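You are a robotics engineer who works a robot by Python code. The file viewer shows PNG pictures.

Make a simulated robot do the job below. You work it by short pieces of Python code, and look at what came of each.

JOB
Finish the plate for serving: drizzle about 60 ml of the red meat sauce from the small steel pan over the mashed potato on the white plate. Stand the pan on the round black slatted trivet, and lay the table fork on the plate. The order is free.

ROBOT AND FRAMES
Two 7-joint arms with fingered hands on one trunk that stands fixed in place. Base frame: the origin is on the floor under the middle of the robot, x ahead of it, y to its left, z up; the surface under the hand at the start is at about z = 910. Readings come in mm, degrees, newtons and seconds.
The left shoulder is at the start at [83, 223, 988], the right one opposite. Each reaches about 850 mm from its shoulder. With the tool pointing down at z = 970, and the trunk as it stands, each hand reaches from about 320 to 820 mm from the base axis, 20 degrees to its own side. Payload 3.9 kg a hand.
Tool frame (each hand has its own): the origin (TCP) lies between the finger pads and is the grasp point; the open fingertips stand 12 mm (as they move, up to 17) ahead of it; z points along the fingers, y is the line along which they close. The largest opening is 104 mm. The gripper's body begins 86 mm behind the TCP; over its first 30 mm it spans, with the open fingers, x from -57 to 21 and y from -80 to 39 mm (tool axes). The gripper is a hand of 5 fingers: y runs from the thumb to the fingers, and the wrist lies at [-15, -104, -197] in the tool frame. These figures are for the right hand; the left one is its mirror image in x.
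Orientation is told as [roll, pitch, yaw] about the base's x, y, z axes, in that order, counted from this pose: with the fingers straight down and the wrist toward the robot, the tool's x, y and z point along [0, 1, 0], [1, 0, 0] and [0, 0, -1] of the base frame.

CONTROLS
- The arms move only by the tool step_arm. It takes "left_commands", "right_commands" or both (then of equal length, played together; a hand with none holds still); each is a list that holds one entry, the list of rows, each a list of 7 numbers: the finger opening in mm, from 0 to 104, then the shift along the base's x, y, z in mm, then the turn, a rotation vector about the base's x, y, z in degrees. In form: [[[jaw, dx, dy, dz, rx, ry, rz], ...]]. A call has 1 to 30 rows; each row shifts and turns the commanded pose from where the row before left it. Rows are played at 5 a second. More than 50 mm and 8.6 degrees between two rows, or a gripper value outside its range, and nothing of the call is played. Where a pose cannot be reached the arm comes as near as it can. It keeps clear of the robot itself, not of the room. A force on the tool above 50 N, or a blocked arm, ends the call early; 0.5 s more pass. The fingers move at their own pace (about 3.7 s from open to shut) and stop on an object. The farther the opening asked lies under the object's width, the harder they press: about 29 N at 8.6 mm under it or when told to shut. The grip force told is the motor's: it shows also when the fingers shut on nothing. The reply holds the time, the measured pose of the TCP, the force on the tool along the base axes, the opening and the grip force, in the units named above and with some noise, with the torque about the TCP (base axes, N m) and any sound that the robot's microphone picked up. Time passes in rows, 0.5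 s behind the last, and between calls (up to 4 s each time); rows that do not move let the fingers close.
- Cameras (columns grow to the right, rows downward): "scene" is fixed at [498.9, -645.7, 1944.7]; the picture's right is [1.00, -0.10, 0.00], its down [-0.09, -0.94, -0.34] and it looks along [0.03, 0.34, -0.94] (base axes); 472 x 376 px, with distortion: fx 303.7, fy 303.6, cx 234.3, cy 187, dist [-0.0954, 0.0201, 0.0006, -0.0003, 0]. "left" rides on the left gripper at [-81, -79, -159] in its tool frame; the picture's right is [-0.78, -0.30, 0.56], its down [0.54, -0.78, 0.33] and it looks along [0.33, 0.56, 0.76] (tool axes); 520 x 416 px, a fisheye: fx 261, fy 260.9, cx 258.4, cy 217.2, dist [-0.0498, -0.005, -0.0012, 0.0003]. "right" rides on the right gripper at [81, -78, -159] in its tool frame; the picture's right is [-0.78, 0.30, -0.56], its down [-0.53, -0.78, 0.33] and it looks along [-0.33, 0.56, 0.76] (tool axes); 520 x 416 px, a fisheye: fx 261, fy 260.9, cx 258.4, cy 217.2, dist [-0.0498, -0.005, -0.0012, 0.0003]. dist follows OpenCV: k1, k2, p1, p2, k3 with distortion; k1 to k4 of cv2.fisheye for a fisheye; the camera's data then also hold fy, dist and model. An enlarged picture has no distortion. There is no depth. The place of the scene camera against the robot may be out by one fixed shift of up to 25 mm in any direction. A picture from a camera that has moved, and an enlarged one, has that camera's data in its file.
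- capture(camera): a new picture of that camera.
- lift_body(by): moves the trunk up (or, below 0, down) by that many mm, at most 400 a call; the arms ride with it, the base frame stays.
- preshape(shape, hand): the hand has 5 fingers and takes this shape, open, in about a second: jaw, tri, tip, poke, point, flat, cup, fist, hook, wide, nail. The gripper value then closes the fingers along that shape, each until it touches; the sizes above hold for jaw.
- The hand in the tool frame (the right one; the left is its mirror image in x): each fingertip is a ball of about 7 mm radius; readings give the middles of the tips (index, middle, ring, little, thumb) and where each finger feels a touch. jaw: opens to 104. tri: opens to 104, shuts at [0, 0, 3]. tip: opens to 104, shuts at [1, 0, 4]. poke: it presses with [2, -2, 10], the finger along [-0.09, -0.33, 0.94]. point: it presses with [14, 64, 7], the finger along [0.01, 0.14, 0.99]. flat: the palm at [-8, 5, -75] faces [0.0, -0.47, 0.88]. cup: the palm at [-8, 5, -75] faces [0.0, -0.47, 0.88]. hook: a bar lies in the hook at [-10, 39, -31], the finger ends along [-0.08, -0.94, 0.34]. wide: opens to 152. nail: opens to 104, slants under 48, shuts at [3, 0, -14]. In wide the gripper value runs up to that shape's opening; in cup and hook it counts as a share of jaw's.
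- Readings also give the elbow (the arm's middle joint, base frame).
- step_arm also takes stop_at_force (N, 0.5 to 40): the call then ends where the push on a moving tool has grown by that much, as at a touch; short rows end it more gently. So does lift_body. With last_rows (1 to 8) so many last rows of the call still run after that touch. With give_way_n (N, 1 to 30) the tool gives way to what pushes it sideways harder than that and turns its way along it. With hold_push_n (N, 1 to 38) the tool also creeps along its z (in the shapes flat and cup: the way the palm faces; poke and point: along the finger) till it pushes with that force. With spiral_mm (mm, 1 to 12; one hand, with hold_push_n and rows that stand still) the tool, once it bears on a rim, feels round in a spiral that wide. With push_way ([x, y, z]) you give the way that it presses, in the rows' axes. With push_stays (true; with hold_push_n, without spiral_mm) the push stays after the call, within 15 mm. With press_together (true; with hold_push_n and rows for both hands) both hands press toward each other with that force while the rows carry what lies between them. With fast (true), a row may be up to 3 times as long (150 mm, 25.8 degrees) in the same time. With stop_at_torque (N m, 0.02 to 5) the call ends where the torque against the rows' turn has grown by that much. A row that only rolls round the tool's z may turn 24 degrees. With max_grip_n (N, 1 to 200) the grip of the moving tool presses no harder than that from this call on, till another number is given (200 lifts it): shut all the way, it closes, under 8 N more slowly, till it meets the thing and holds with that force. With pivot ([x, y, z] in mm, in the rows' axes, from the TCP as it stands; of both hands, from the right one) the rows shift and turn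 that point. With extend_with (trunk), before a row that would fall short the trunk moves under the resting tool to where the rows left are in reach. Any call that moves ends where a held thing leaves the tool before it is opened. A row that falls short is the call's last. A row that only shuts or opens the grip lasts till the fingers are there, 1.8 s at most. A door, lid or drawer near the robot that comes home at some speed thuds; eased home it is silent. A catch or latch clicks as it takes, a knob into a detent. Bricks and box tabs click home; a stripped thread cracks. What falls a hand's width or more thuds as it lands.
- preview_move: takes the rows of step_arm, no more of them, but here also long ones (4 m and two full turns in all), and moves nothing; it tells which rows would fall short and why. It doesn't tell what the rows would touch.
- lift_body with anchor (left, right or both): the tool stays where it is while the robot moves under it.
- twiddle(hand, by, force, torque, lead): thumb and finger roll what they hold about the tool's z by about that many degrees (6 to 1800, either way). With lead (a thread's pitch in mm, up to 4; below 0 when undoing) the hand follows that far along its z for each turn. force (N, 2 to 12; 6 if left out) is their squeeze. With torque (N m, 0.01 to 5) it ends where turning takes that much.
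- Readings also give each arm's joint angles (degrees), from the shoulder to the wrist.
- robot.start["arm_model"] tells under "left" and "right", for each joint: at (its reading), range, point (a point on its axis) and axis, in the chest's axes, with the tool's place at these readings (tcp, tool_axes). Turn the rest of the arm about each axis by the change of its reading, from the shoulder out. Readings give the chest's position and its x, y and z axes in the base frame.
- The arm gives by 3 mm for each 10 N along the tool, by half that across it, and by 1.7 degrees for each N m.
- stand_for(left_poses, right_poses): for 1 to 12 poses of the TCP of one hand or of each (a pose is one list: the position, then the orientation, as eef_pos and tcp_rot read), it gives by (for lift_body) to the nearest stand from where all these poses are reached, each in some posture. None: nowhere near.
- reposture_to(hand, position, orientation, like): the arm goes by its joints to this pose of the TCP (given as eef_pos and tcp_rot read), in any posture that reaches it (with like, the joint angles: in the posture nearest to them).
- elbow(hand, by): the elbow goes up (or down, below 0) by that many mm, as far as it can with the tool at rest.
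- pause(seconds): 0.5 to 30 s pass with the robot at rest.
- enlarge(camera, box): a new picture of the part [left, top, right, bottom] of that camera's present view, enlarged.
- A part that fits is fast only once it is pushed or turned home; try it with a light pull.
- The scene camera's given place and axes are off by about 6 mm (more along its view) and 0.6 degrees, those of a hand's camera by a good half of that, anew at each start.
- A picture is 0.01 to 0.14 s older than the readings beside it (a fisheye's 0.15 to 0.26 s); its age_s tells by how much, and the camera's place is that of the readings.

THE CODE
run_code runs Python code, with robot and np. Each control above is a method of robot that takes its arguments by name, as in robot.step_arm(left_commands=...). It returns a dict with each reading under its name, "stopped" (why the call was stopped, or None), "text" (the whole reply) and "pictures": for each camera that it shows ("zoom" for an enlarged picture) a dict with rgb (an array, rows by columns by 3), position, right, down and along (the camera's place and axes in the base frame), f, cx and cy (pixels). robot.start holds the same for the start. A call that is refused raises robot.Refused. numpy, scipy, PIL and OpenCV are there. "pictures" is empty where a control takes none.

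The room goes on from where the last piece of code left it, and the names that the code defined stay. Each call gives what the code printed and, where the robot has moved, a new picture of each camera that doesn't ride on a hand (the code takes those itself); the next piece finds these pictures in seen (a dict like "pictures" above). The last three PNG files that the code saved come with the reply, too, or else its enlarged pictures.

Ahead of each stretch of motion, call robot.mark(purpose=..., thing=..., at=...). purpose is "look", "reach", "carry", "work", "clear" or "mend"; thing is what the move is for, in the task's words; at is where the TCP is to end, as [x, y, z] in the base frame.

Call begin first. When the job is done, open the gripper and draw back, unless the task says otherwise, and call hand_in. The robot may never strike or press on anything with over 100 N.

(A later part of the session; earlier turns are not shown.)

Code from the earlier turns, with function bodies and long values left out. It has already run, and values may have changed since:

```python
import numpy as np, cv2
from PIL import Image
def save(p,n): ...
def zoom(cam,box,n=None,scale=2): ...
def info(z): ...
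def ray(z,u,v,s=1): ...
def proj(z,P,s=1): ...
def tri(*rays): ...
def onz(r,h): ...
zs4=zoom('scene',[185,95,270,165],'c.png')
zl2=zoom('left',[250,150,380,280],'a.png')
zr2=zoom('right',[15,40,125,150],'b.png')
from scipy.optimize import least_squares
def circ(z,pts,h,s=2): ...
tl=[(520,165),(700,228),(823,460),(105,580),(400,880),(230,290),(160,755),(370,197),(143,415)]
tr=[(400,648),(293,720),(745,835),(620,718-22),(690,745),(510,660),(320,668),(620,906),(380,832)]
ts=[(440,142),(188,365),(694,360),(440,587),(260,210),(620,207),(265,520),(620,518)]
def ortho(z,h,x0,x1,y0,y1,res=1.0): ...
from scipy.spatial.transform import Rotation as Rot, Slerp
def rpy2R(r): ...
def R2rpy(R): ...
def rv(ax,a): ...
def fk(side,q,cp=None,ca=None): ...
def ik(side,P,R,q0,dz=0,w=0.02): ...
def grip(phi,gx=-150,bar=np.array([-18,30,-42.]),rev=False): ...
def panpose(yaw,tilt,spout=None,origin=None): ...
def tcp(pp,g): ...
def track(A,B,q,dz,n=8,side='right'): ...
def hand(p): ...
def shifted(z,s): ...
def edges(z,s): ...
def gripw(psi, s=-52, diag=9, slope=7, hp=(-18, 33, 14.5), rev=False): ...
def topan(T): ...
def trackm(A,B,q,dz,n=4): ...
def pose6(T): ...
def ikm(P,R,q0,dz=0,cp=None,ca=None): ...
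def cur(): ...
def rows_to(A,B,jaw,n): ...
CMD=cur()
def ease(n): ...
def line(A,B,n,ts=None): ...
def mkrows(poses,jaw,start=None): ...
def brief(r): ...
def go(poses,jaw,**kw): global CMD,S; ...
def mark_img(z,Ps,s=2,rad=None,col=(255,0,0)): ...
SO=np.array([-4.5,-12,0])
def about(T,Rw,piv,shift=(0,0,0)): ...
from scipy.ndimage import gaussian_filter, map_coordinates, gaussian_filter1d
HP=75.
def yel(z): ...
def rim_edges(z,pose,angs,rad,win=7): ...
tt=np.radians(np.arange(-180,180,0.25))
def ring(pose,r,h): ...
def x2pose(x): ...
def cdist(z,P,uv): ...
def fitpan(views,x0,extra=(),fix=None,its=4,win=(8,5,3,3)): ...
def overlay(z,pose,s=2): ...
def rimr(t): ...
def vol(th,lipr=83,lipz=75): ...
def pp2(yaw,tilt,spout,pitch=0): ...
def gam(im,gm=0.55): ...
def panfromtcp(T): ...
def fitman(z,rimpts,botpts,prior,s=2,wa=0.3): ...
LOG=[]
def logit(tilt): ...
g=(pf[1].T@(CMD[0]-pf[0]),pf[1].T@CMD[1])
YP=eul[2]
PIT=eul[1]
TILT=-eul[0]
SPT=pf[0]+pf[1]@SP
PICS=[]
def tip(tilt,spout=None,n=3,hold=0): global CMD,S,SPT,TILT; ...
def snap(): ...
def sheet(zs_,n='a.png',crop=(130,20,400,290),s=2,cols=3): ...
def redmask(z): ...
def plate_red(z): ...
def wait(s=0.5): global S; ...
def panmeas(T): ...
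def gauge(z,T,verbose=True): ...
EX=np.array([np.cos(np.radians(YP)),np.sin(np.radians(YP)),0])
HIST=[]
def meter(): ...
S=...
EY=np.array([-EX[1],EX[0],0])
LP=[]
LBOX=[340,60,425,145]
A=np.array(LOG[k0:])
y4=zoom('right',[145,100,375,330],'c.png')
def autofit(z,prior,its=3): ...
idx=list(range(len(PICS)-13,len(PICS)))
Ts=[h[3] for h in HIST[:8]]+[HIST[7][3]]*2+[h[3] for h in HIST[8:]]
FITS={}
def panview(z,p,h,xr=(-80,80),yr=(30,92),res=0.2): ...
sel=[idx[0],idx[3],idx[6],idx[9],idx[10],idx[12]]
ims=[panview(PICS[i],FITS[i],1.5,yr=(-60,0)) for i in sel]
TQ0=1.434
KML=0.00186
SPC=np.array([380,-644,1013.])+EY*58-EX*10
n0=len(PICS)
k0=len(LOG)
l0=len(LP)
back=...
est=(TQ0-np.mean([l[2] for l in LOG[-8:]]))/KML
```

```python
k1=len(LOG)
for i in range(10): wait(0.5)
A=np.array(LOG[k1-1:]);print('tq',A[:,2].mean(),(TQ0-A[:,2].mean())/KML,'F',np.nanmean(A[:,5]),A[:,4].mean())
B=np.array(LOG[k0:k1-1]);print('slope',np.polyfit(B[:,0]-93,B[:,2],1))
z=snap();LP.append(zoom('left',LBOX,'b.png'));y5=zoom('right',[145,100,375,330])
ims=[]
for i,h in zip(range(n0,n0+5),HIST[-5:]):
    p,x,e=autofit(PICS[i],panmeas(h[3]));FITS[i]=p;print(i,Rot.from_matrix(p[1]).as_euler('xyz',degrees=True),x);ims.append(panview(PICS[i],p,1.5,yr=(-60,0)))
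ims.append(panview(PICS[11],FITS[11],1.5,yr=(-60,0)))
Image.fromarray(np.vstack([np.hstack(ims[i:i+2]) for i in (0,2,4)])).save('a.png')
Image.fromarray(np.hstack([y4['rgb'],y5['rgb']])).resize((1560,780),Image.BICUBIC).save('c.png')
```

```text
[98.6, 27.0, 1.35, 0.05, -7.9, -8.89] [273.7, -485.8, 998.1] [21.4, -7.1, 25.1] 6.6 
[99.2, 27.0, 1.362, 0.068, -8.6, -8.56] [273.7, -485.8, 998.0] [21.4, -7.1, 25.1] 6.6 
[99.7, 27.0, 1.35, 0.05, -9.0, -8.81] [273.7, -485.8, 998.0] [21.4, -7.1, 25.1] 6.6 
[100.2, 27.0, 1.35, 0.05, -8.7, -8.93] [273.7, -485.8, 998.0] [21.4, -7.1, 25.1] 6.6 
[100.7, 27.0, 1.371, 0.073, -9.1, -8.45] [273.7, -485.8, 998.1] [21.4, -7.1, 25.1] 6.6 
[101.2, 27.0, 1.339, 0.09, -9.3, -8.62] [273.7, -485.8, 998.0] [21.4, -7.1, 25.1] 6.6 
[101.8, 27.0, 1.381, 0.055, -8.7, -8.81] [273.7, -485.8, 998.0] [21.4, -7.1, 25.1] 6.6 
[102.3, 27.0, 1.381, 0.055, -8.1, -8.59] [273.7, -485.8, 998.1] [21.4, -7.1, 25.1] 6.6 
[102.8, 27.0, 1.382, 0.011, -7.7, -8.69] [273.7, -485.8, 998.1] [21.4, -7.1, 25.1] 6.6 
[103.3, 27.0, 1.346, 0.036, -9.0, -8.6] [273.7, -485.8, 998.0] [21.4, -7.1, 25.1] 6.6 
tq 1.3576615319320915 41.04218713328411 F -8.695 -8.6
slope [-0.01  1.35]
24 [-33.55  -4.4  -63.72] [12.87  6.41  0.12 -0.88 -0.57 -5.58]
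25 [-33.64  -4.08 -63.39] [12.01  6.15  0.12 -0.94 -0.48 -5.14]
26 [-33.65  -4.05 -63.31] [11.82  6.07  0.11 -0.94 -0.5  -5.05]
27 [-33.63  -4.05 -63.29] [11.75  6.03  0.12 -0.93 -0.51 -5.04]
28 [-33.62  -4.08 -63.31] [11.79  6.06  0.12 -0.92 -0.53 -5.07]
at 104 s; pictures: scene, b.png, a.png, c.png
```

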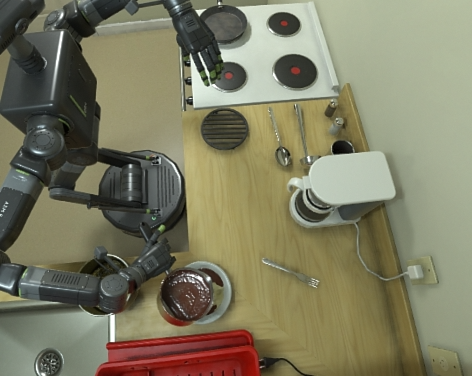

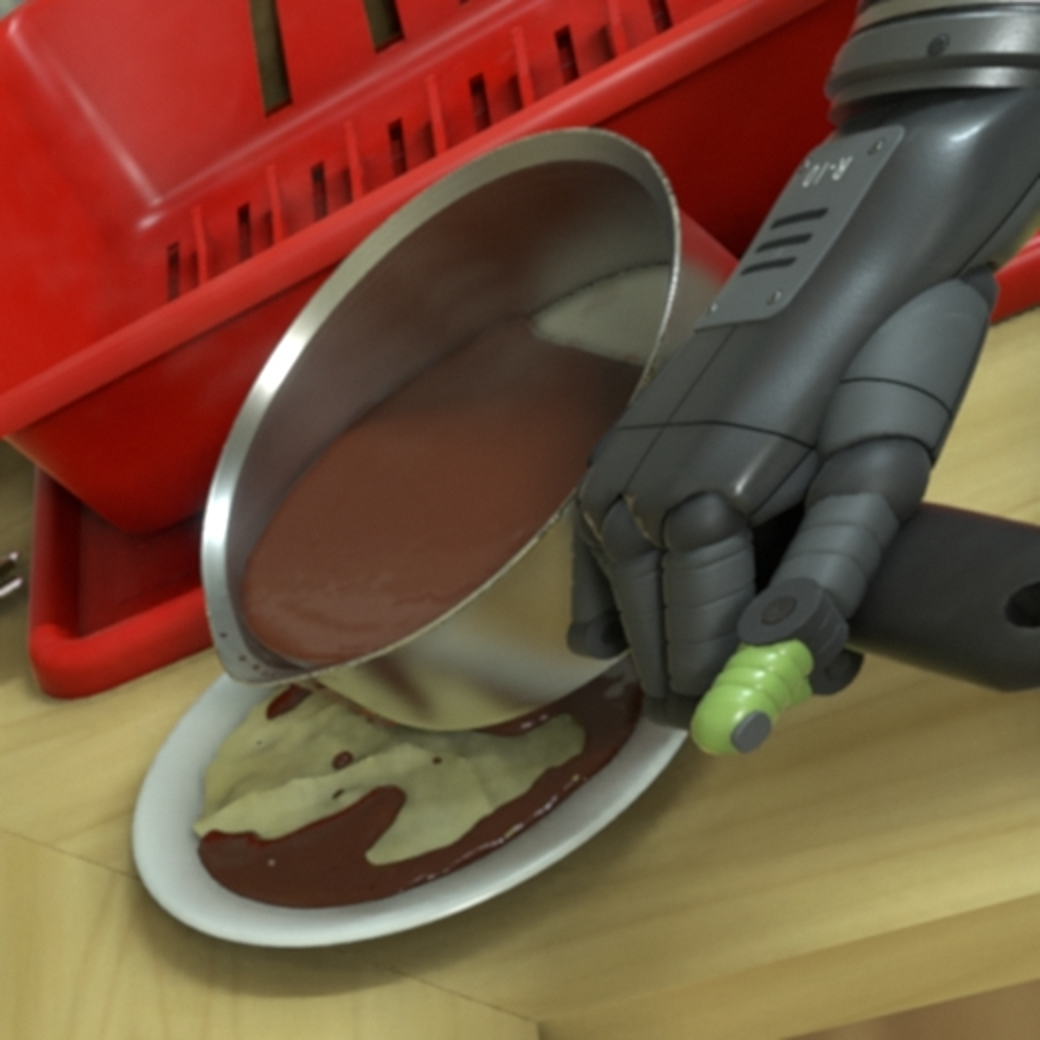

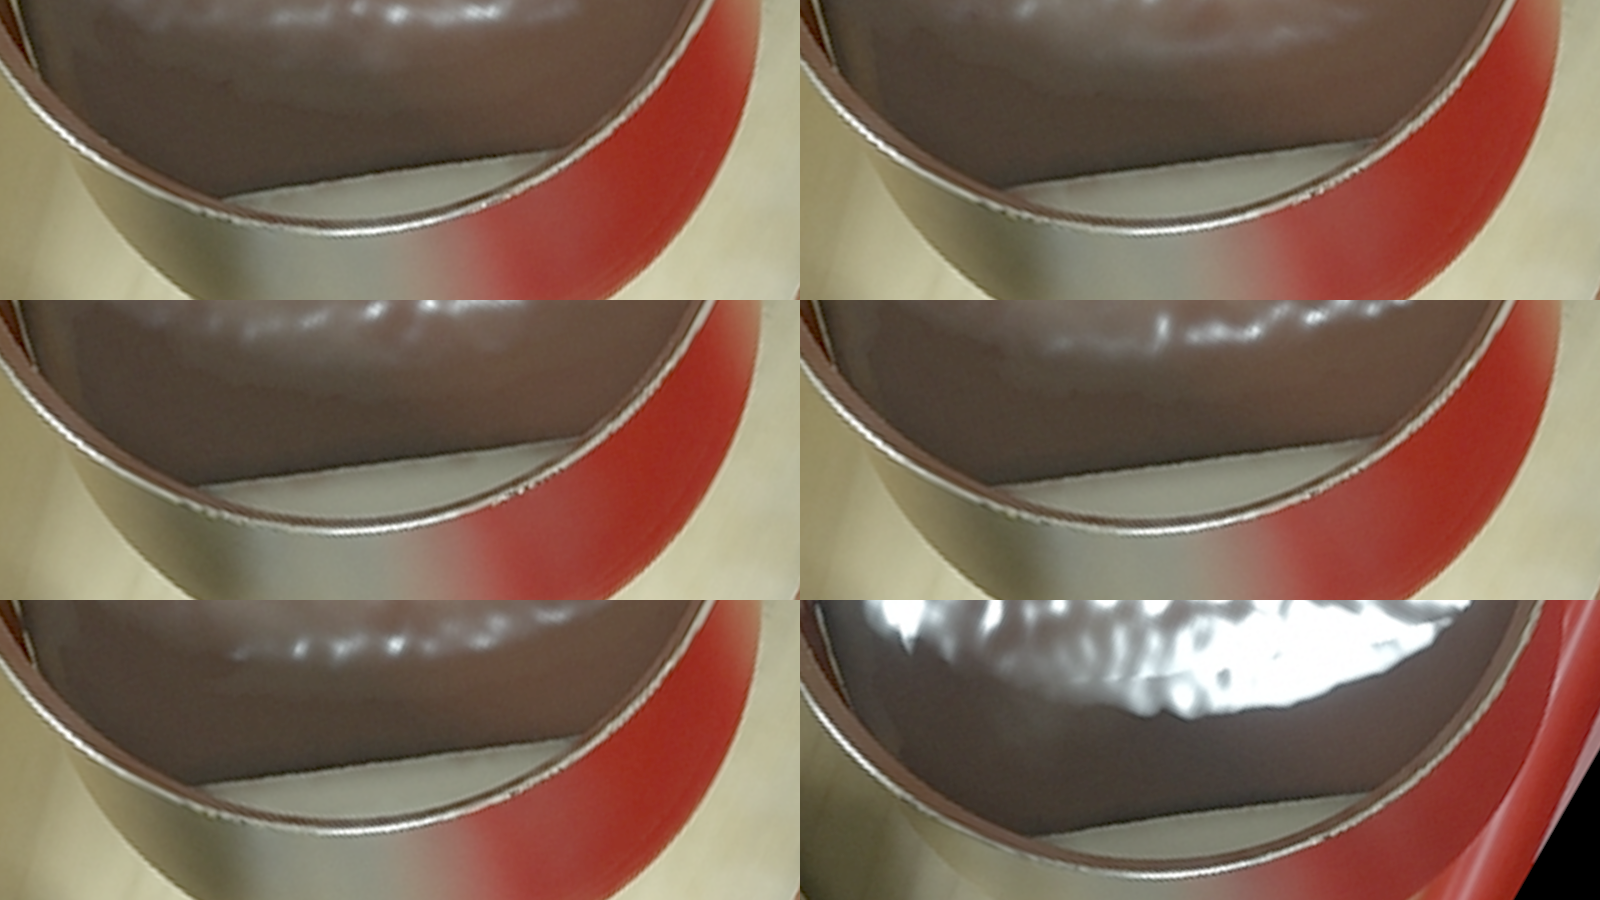

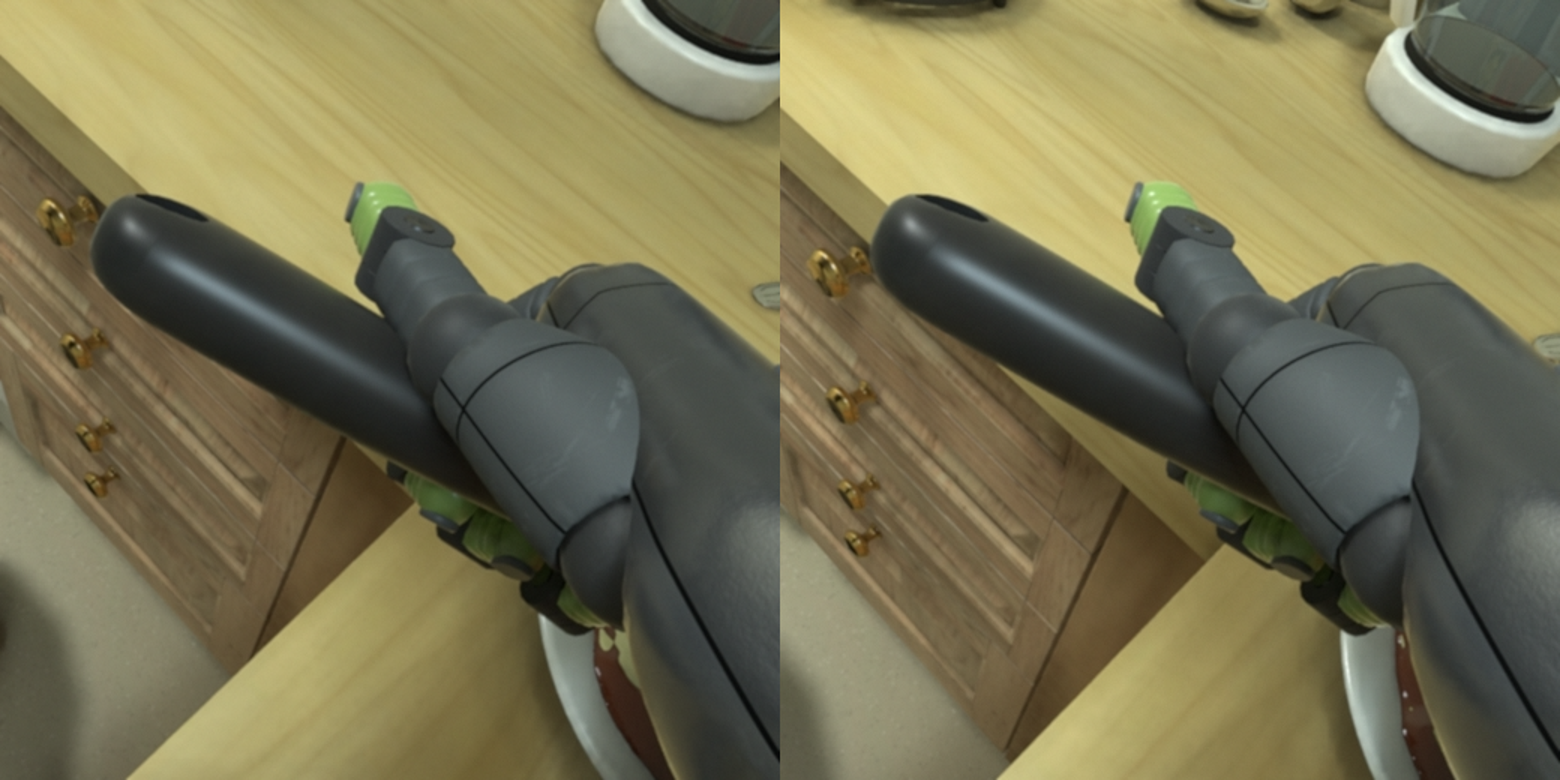

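```python
SPC=np.array([380,-644,1012.])+EY*55+EX*9
n0=len(PICS);k0=len(LOG);l0=len(LP)
tip(33.2,SPC,8);snap();HIST.append((S['time_s'],0,TILT,cur()));LP.append(zoom('left',LBOX))
for i in range(10):
    wait(0.5)
    if i%3==0 and i: snap();HIST.append((S['time_s'],0,TILT,cur()));LP.append(zoom('left',LBOX))
    if i>=4 and (TQ0-np.mean([l[2] for l in LOG[-5:]]))/KML>58: break
tip(26,None,4);LP.append(zoom('left',LBOX));k1=len(LOG)
for i in range(10): wait(0.5)
A=np.array(LOG[k1:]);print('tq',A[:,2].mean(),(TQ0-A[:,2].mean())/KML,'F',np.nanmean(A[:,5]),A[:,4].mean())
LP.append(zoom('left',LBOX));snap()
sheet(PICS[n0:],crop=(20,0,450,350),s=1.3,cols=3);sheet(LP[l0:],'b.png',crop=(40,220,380,500),s=1.7,cols=3)
ims=[]
for i,h in zip(range(n0,len(PICS)-1),HIST[-(len(PICS)-1-n0):]):
    p,x,e=autofit(PICS[i],panmeas(h[3]));FITS[i]=p;print(i,Rot.from_matrix(p[1]).as_euler('xyz',degrees=True),x);ims.append(panview(PICS[i],p,1.5,yr=(-60,0)))
Image.fromarray(np.vstack(ims)).save('c.png')
```

```text
[109.5, 33.2, 1.4, 0.02, -9.0, nan] [279.6, -504.1, 1003.7] [20.6, -0.8, 25.2] 6.6 
[110.1, 33.2, 1.365, 0.001, -8.8, -8.6] [279.6, -503.9, 1003.8] [20.6, -0.8, 25.2] 6.6 
[110.6, 33.2, 1.35, 0.028, -8.7, -8.79] [279.6, -503.9, 1003.8] [20.6, -0.8, 25.2] 6.6 
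[111.1, 33.2, 1.311, -0.005, -9.2, -8.89] [279.6, -503.9, 1003.8] [20.6, -0.8, 25.2] 6.6 
[111.6, 33.2, 1.378, 0.019, -9.2, -8.72] [279.6, -503.9, 1003.8] [20.6, -0.8, 25.2] 6.6 
[112.2, 33.2, 1.316, -0.014, -8.5, -8.8] [279.6, -503.9, 1003.8] [20.6, -0.8, 25.2] 6.6 
[112.7, 33.2, 1.346, 0.036, -9.8, -8.3] [279.6, -503.9, 1003.8] [20.6, -0.8, 25.2] 6.6 
[113.2, 33.2, 1.36, 0.01, -9.4, -8.83] [279.6, -503.9, 1003.8] [20.6, -0.8, 25.2] 6.6 
[113.7, 33.2, 1.36, 0.01, -9.2, -8.71] [279.6, -503.9, 1003.8] [20.6, -0.8, 25.2] 6.6 
[114.2, 33.2, 1.323, 0.036, -8.4, -8.5] [279.6, -503.9, 1003.8] [20.6, -0.8, 25.2] 6.6 
[114.8, 33.2, 1.35, 0.028, -9.0, -8.55] [279.6, -503.9, 1003.8] [20.6, -0.8, 25.2] 6.6 
[115.9, 26.0, 1.301, 0.035, -9.1, nan] [281.7, -504.2, 995.6] [21.2, -7.9, 25.2] 6.6 
[116.4, 26.0, 1.319, 0.022, -8.1, -8.71] [281.7, -504.0, 995.8] [21.2, -7.9, 25.2] 6.6 
[116.9, 26.0, 1.318, 0.067, -8.7, -8.66] [281.7, -503.9, 995.7] [21.2, -7.9, 25.2] 6.6 
[117.4, 26.0, 1.322, 0.08, -8.1, -9.01] [281.7, -503.9, 995.7] [21.2, -7.9, 25.2] 6.6 
[117.9, 26.0, 1.354, 0.041, -8.0, -8.72] [281.7, -503.9, 995.8] [21.2, -7.9, 25.2] 6.6 
[118.4, 26.0, 1.33, 0.107, -8.5, -8.41] [281.7, -503.9, 995.7] [21.2, -7.9, 25.2] 6.6 
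[119.0, 26.0, 1.344, 0.081, -8.5, -8.42] [281.7, -503.9, 995.8] [21.2, -7.9, 25.2] 6.6 
[119.5, 26.0, 1.346, 0.014, -8.8, -9.1] [281.7, -503.9, 995.8] [21.2, -7.9, 25.2] 6.6 
[120.0, 26.0, 1.341, 0.045, -8.4, -8.65] [281.7, -503.9, 995.8] [21.2, -7.9, 25.2] 6.6 
[120.5, 26.0, 1.355, 0.019, -9.3, -8.31] [281.7, -503.9, 995.8] [21.2, -7.9, 25.2] 6.6 
[121.0, 26.0, 1.306, 0.026, -9.2, -8.21] [281.7, -503.9, 995.7] [21.2, -7.9, 25.2] 6.6 
tq 1.3335509649466828 54.00485755554685 F -8.620000000000001 -8.559999999999999
30 [-34.12  -4.67 -63.72] [13.12  6.28  0.11 -1.03 -0.37 -5.48]
31 [-34.16  -4.69 -63.58] [12.81  6.19  0.11 -1.07 -0.46 -5.38]
32 [-34.16  -4.7  -63.6 ] [12.88  6.22  0.12 -1.06 -0.46 -5.4 ]
33 [-34.16  -4.71 -63.58] [12.8   6.2   0.11 -1.06 -0.48 -5.38]
at 121 s; pictures: scene, a.png, b.png, c.png
```

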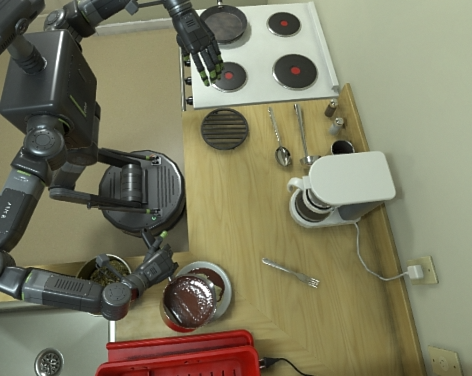

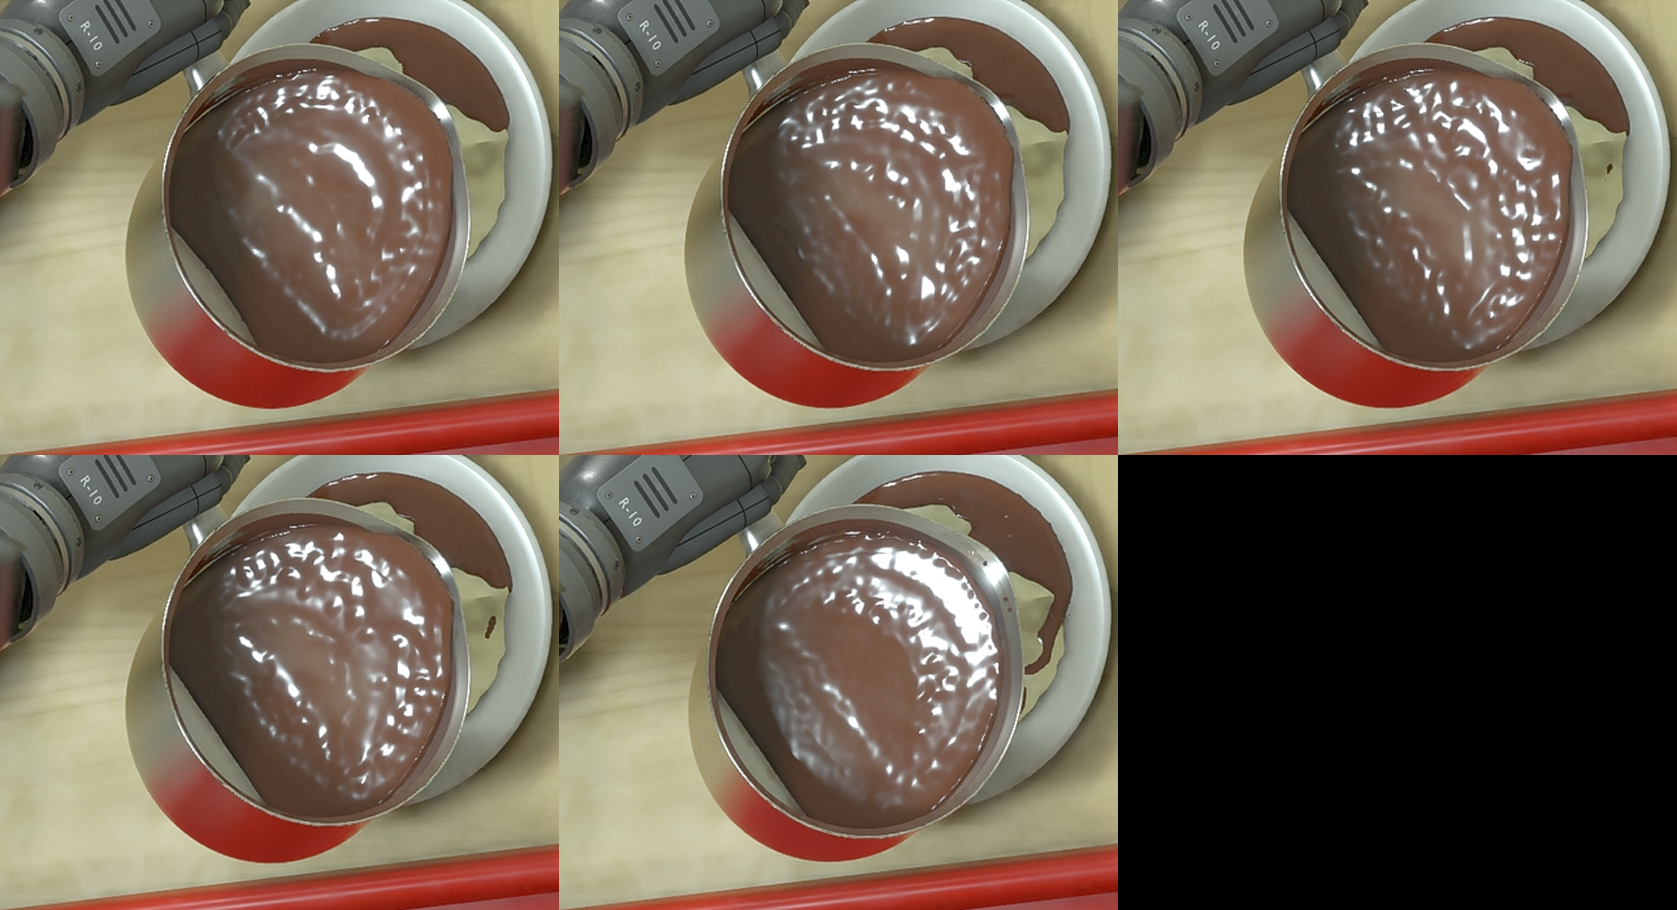

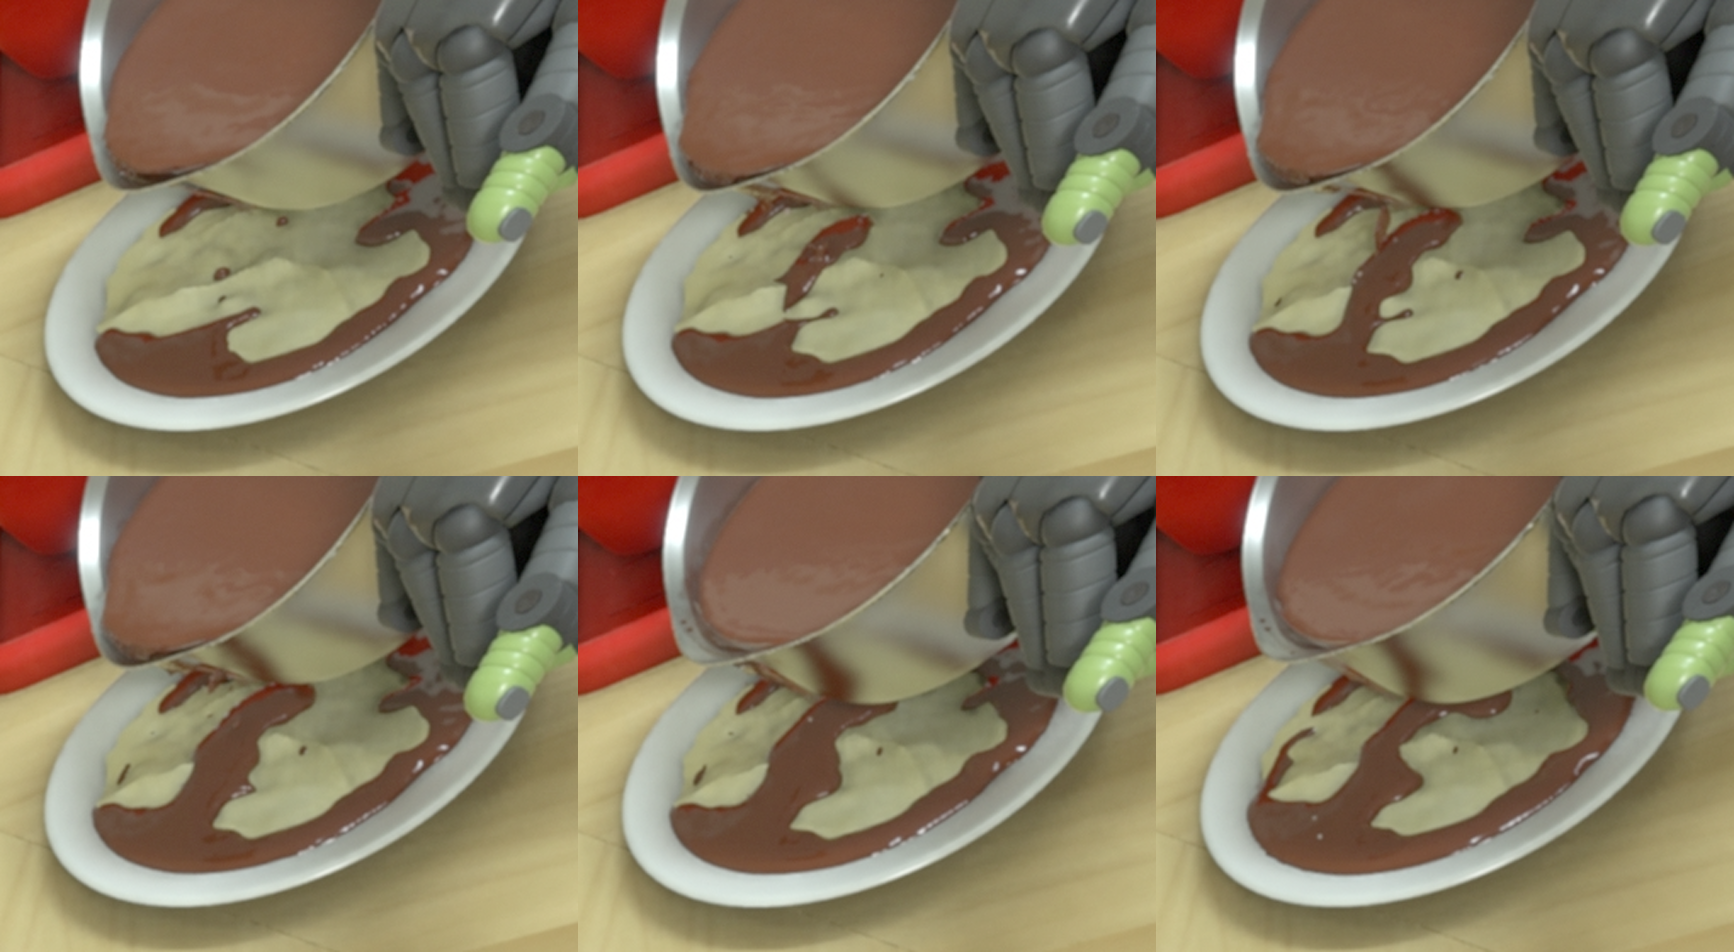

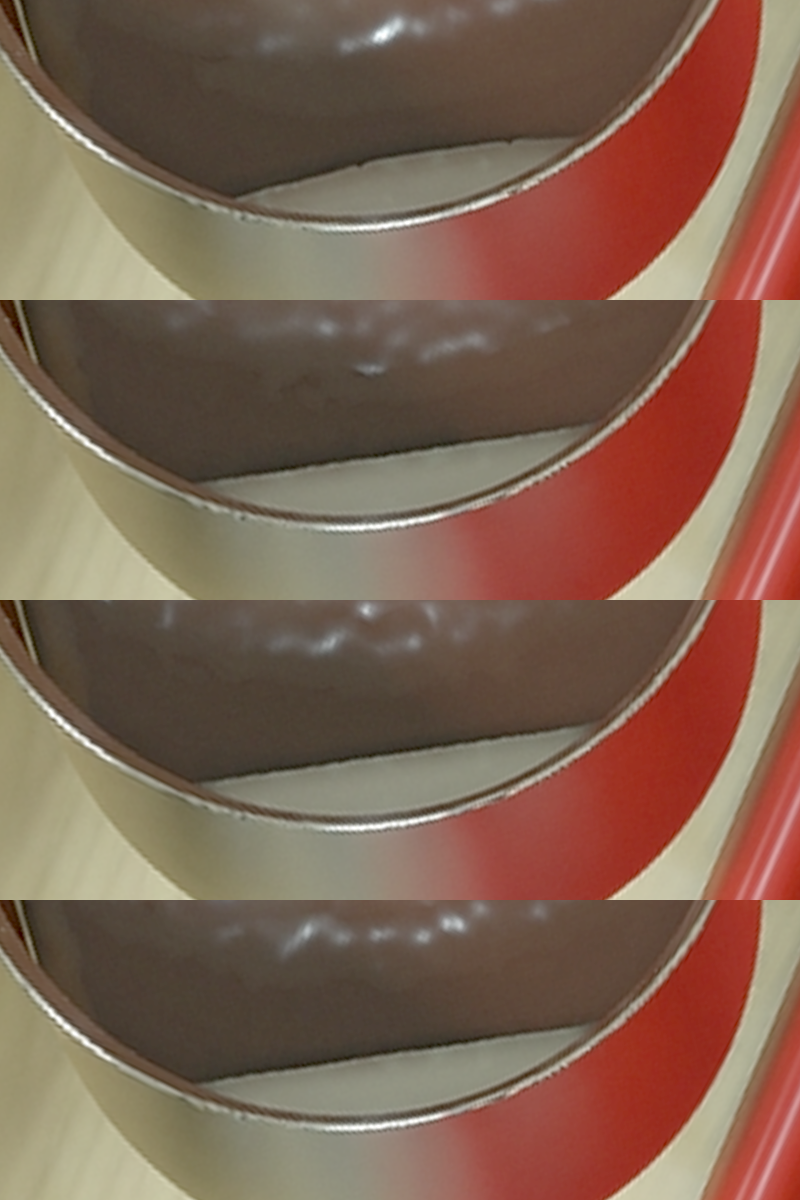

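```python
pnow=pp2(YP+2,TILT+1.0,SPT+EY*3,PIT);g=(pnow[1].T@(CMD[0]-pnow[0]),pnow[1].T@CMD[1])
COR=np.array([0,70,0.]);c0=pnow[0]+pnow[1]@COR;print(c0)
def pp3(yaw,tilt,pt,loc,pitch=0):
    Rp=rv([0,0,1],yaw)@rv([0,1,0],pitch)@rv([1,0,0],-tilt);return np.array(pt)-Rp@loc,Rp
c1=c0+[0,8,35]
lev=[pp3(YP+2,TILT+1+(6-TILT-1)*t,c0+(c1-c0)*t,COR,PIT) for t in ease(10)]
o0=lev[-1][0];TRIV=np.array([518,-48,924.]);o1=TRIV+[0,0,28];YT=12
car=[pp3(YP+2+(YT-YP-2)*t**0.85,6*(1-t),o0+(o1-o0)*t+np.array([85,0,22])*np.sin(np.pi*t),np.zeros(3),PIT*(1-t)) for t in ease(28)]
q=np.array(S['right_joint angles'])
for pp in lev[4::5]+car[3::4]:
    T=tcp(pp,g);q,m,pts=ikm(T[0],T[1],q);print(T[0].round(),q.round(),round(m),'elb',pts[3].round(),'wr',pts[5].round(),'pan',pp[0].round())
pv=robot.preview_move(right_commands=[mkrows([tcp(p,g) for p in lev[1::2]+car[1::2]+[pp3(YT,0,TRIV,np.zeros(3))]],0)])['text'];print(pv)
if pv.startswith('every row'):
    robot.mark(purpose='carry',thing='small steel pan',at=[float(v) for v in tcp(pp3(YT,0,TRIV,np.zeros(3)),g)[0]])
    go([tcp(p,g) for p in lev],0);zoom('left',LBOX,'c.png')
    if not S['stopped'] and S['right_elbow'][2]>1100:
        go([tcp(p,g) for p in car],0)
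        t_s=zoom('scene',[175,85,270,161]);Image.fromarray(overlay(shifted(t_s,SO),panfromtcp(CMD))).save('a.png')
        t_l=zoom('left',[270,255,420,405]);Image.fromarray(overlay(t_l,panfromtcp(CMD))).save('b.png')
```

```text
[ 396.25 -649.66  951.55]
[ 275. -505. 1005.] [ 102.  115. -107.   94.  144.  -66.  -58.] 20 elb [-103. -530. 1177.] wr [ 172. -651. 1140.] pan [ 338. -680.  989.]
[ 270. -504. 1016.] [ 122.  122. -116.   93.  142.  -72.  -60.] 22 elb [-115. -513. 1116.] wr [ 148. -662. 1119.] pan [ 336. -677.  994.]
[ 280. -467. 1018.] [ 129.  120. -122.   95.  141.  -75.  -59.] 23 elb [ -95. -518. 1107.] wr [ 182. -641. 1120.] pan [ 371. -628.  996.]
[ 309. -400. 1022.] [ 129.  110. -131.   99.  148.  -71.  -64.] 16 elb [ -52. -539. 1136.] wr [ 246. -591. 1120.] pan [ 429. -540.  999.]
[ 340. -317. 1022.] [ 109.   90. -124.  101.  164.  -64.  -77.] 0 elb [  33. -553. 1200.] wr [ 322. -519. 1117.] pan [ 490. -425.  998.]
[ 355. -231. 1015.] [ 52.  74. -61. 100. 153. -66. -69.] 11 elb [ 103. -536. 1147.] wr [ 384. -433. 1106.] pan [ 526. -300.  990.]
[ 351. -152. 1001.] [ 47.  59. -53.  99. 141. -71. -61.] 23 elb [ 158. -496. 1087.] wr [ 421. -346. 1088.] pan [ 532. -185.  975.]
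[340. -92. 987.] [ 48.  47. -53.  97. 135. -74. -59.] 29 elb [ 195. -453. 1052.] wr [ 439. -275. 1071.] pan [524. -97. 961.]
[334. -59. 979.] [ 48.  40. -54.  95. 132. -76. -58.] 32 elb [ 214. -424. 1036.] wr [ 448. -233. 1061.] pan [518. -48. 952.]
every row is in reach
right fingertips at the last pose, as now bent (base frame): [[347.0, -81.0, 985.0], [365.0, -82.0, 981.0], [388.0, -89.0, 983.0], [396.0, -69.0, 974.0], [308.0, -51.0, 1030.0]]
time_s: 127.5
right_eef_pos: [267.5, -503.2, 1018.4]
right_tcp_rot: [23.7, -28.8, 24.6]
right_contact_force: [-0.4, -1.2, -8.1]
right_ft_torque: [1.27, 0.5, 0.0]
right_gripper_width: 6.4
right_gripper_force: 28.8
right_shape: hook
right_fingertips: [[7.1, -2.3, -40.9], [-10.3, -7.5, -49.1], [-25.7, -14.0, -63.9], [-44.2, -4.3, -50.9], [47.2, 51.3, -42.9]]
right_touch: [[7.3, 0.4, -45.3], [-9.0, -4.1, -50.6], [-26.3, -10.4, -62.0], [-42.6, -3.5, -54.3], [28.6, 2.5, -64.5]]
right_joint angles: [98.4, 117.7, -107.6, 93.7, 157.9, -65.5, -70.8]
right_elbow: [-117.6, -522.7, 1180.7]
right joints allow a turn about the tool's z of: [240.0, -100.0]
chest position: [-24.5, -4.9, 1205.6]
stopped None | aim [ 269.55 -504.45 1015.92   23.49  -28.81   24.73]
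time_s: 134.1
right_eef_pos: [335.3, -57.0, 979.5]
right_tcp_rot: [24.8, -34.7, 95.2]
right_contact_force: [0.0, -0.4, -8.4]
right_ft_torque: [-0.02, 1.39, 0.01]
right_gripper_width: 4.0
right_gripper_force: 28.6
right_shape: hook
right_fingertips: [[6.0, -3.0, -42.4], [-10.1, -7.8, -48.6], [-24.8, -15.4, -66.8], [-42.9, -6.2, -53.4], [47.2, 51.3, -42.9]]
right_touch: [[6.9, -0.6, -46.6], [-9.2, -4.6, -52.1], [-25.4, -11.7, -65.7], [-43.6, -4.7, -56.6], [28.8, 1.7, -63.5]]
right_joint angles: [63.6, 45.9, -76.9, 96.0, 146.5, -66.3, -68.2]
right_elbow: [230.6, -445.3, 1098.4]
right joints allow a turn about the tool's z of: [250.0, -120.0]
chest position: [-20.2, -0.8, 1207.3]
stopped None | aim [334.06 -59.08 978.89  24.91 -34.72  95.52]
at 134 s; pictures: scene, c.png, a.png, b.png
```

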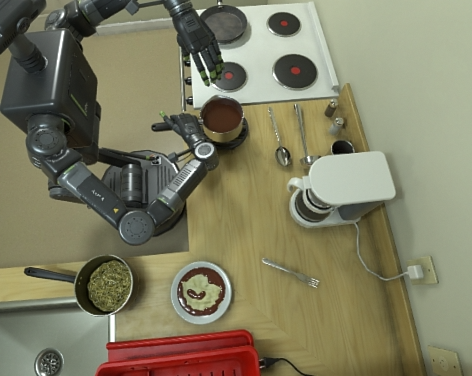

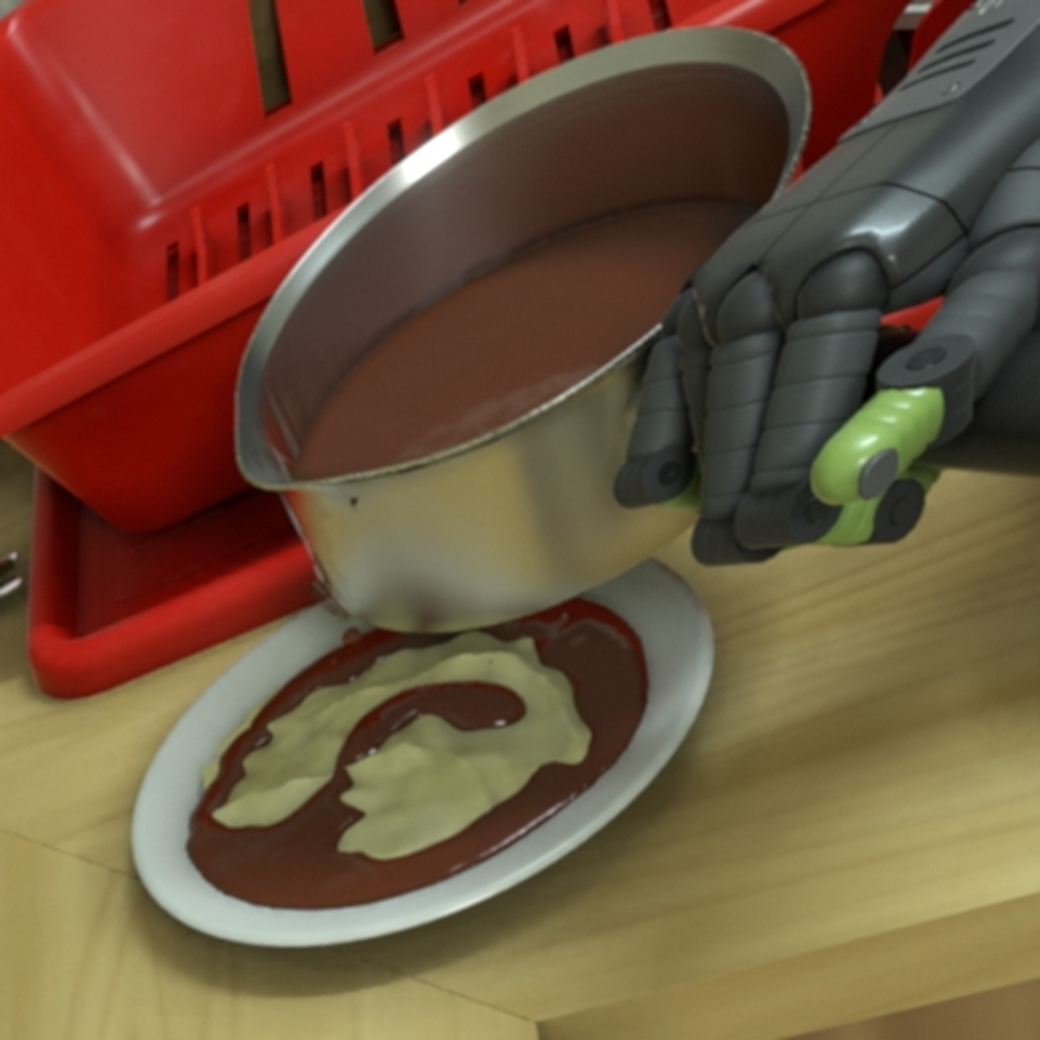

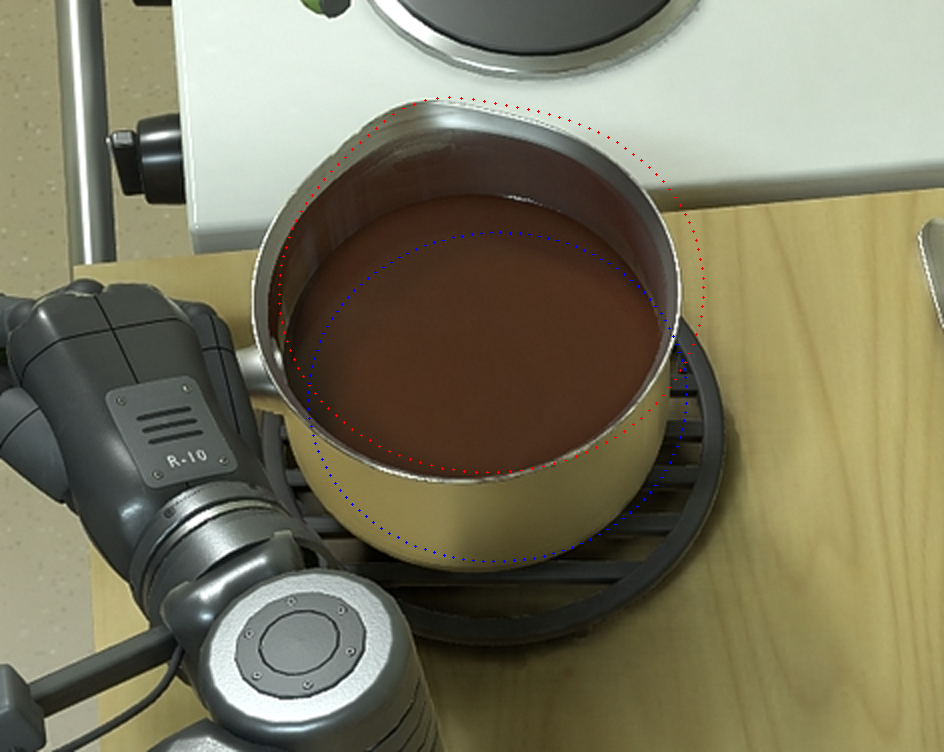

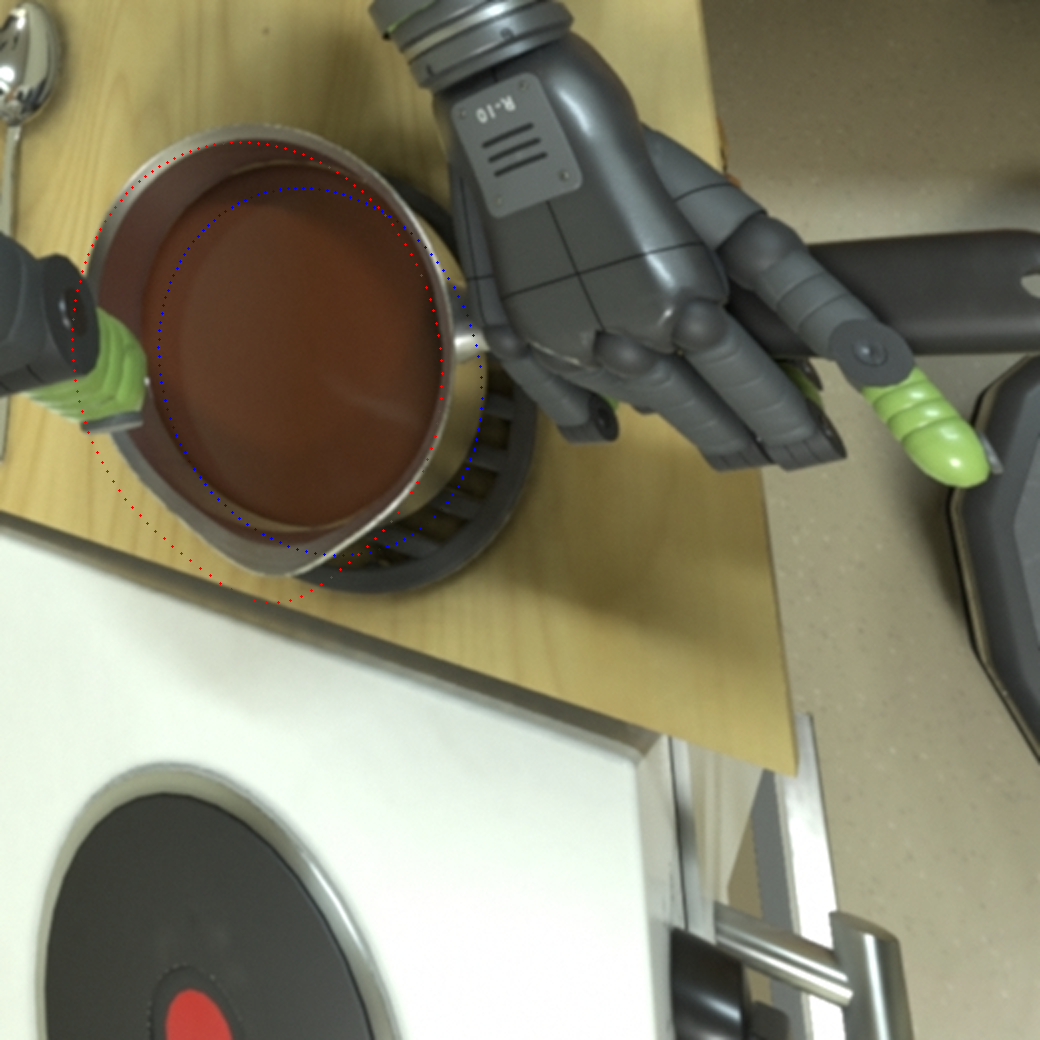

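```python
def fit2(views,x0):
    def f(x):
        p=x2pose(x);res=[]
        for z,rp,bp in views:
            res.append(cdist(z,ring(p,rimr(tt),HP),(np.array(rp,float)+.5)/2-.5))
            if bp:res.append(cdist(z,ring(p,73,2),(np.array(bp,float)+.5)/2-.5))
        return np.concatenate(res)
    s=least_squares(f,x0);return s.x,np.abs(s.fun).mean()
vs=(shifted(t_s,SO),[(251,300),(272,222),(330,158),(385,112),(430,100),(500,110),(580,137),(650,198),(681,290),(660,375),(600,440),(470,482),(370,466),(290,408)],[(330,510),(390,555),(480,572),(570,551),(640,493)])
vl=(t_l,[(250,123),(150,158),(100,232),(350,153),(420,232),(454,330),(435,455),(375,525),(310,567),(270,575),(210,542),(150,485)],[(487,380),(475,445),(440,495),(450,252)])
print(fit2([vs],[510,-48,952,0,0,12]));print(fit2([vl],[510,-48,952,0,0,12]));xt,e=fit2([vs,vl],[510,-48,952,0,0,12]);print(xt,e)
for h in (915,920,925,930): print(h,circ(t_l,[(310,581),(380,593),(450,573),(505,522),(535,440),(400,185),(440,207)],h),circ(shifted(zs4,SO),ts,h),circ(zl2,tl,h),circ(zr2,tr,h))
pl1=zoom('scene',[160,255,250,330],'a.png');zoom('scene',[180,160,290,260],'b.png');f3=zoom('left',[268,115,338,185],'c.png')
```

```text
(array([510.91, -58.77, 964.89,  -0.2 ,  -1.79,   8.02]), np.float64(0.3508891221156052))
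(array([515.95, -57.39, 949.46,  -0.85,  -1.16,   8.42]), np.float64(0.6663855639968591))
[511.83 -56.6  961.55   0.13  -1.51   9.32] 1.6870704835421588
915 [522.3 -49.8  90.1   0.3] [516.  -40.6  92.6   0.5] [522.3 -47.8  92.5   0.5] [524.6 -45.4  91.7   1. ]
920 [520.4 -49.6  89.2   0.3] [515.9 -43.6  92.1   0.6] [519.4 -48.8  91.3   0.5] [521.1 -49.6  90.5   0.9]
925 [518.7 -49.5  88.4   0.3] [515.8 -46.6  91.7   0.5] [516.4 -49.8  90.2   0.5] [517.6 -53.8  89.4   0.9]
930 [516.9 -49.3  87.5   0.3] [515.6 -49.6  91.2   0.5] [513.4 -50.8  89.    0.5] [514.1 -58.1  88.2   0.9]
at 135 s; pictures: a.png, b.png, c.png
```

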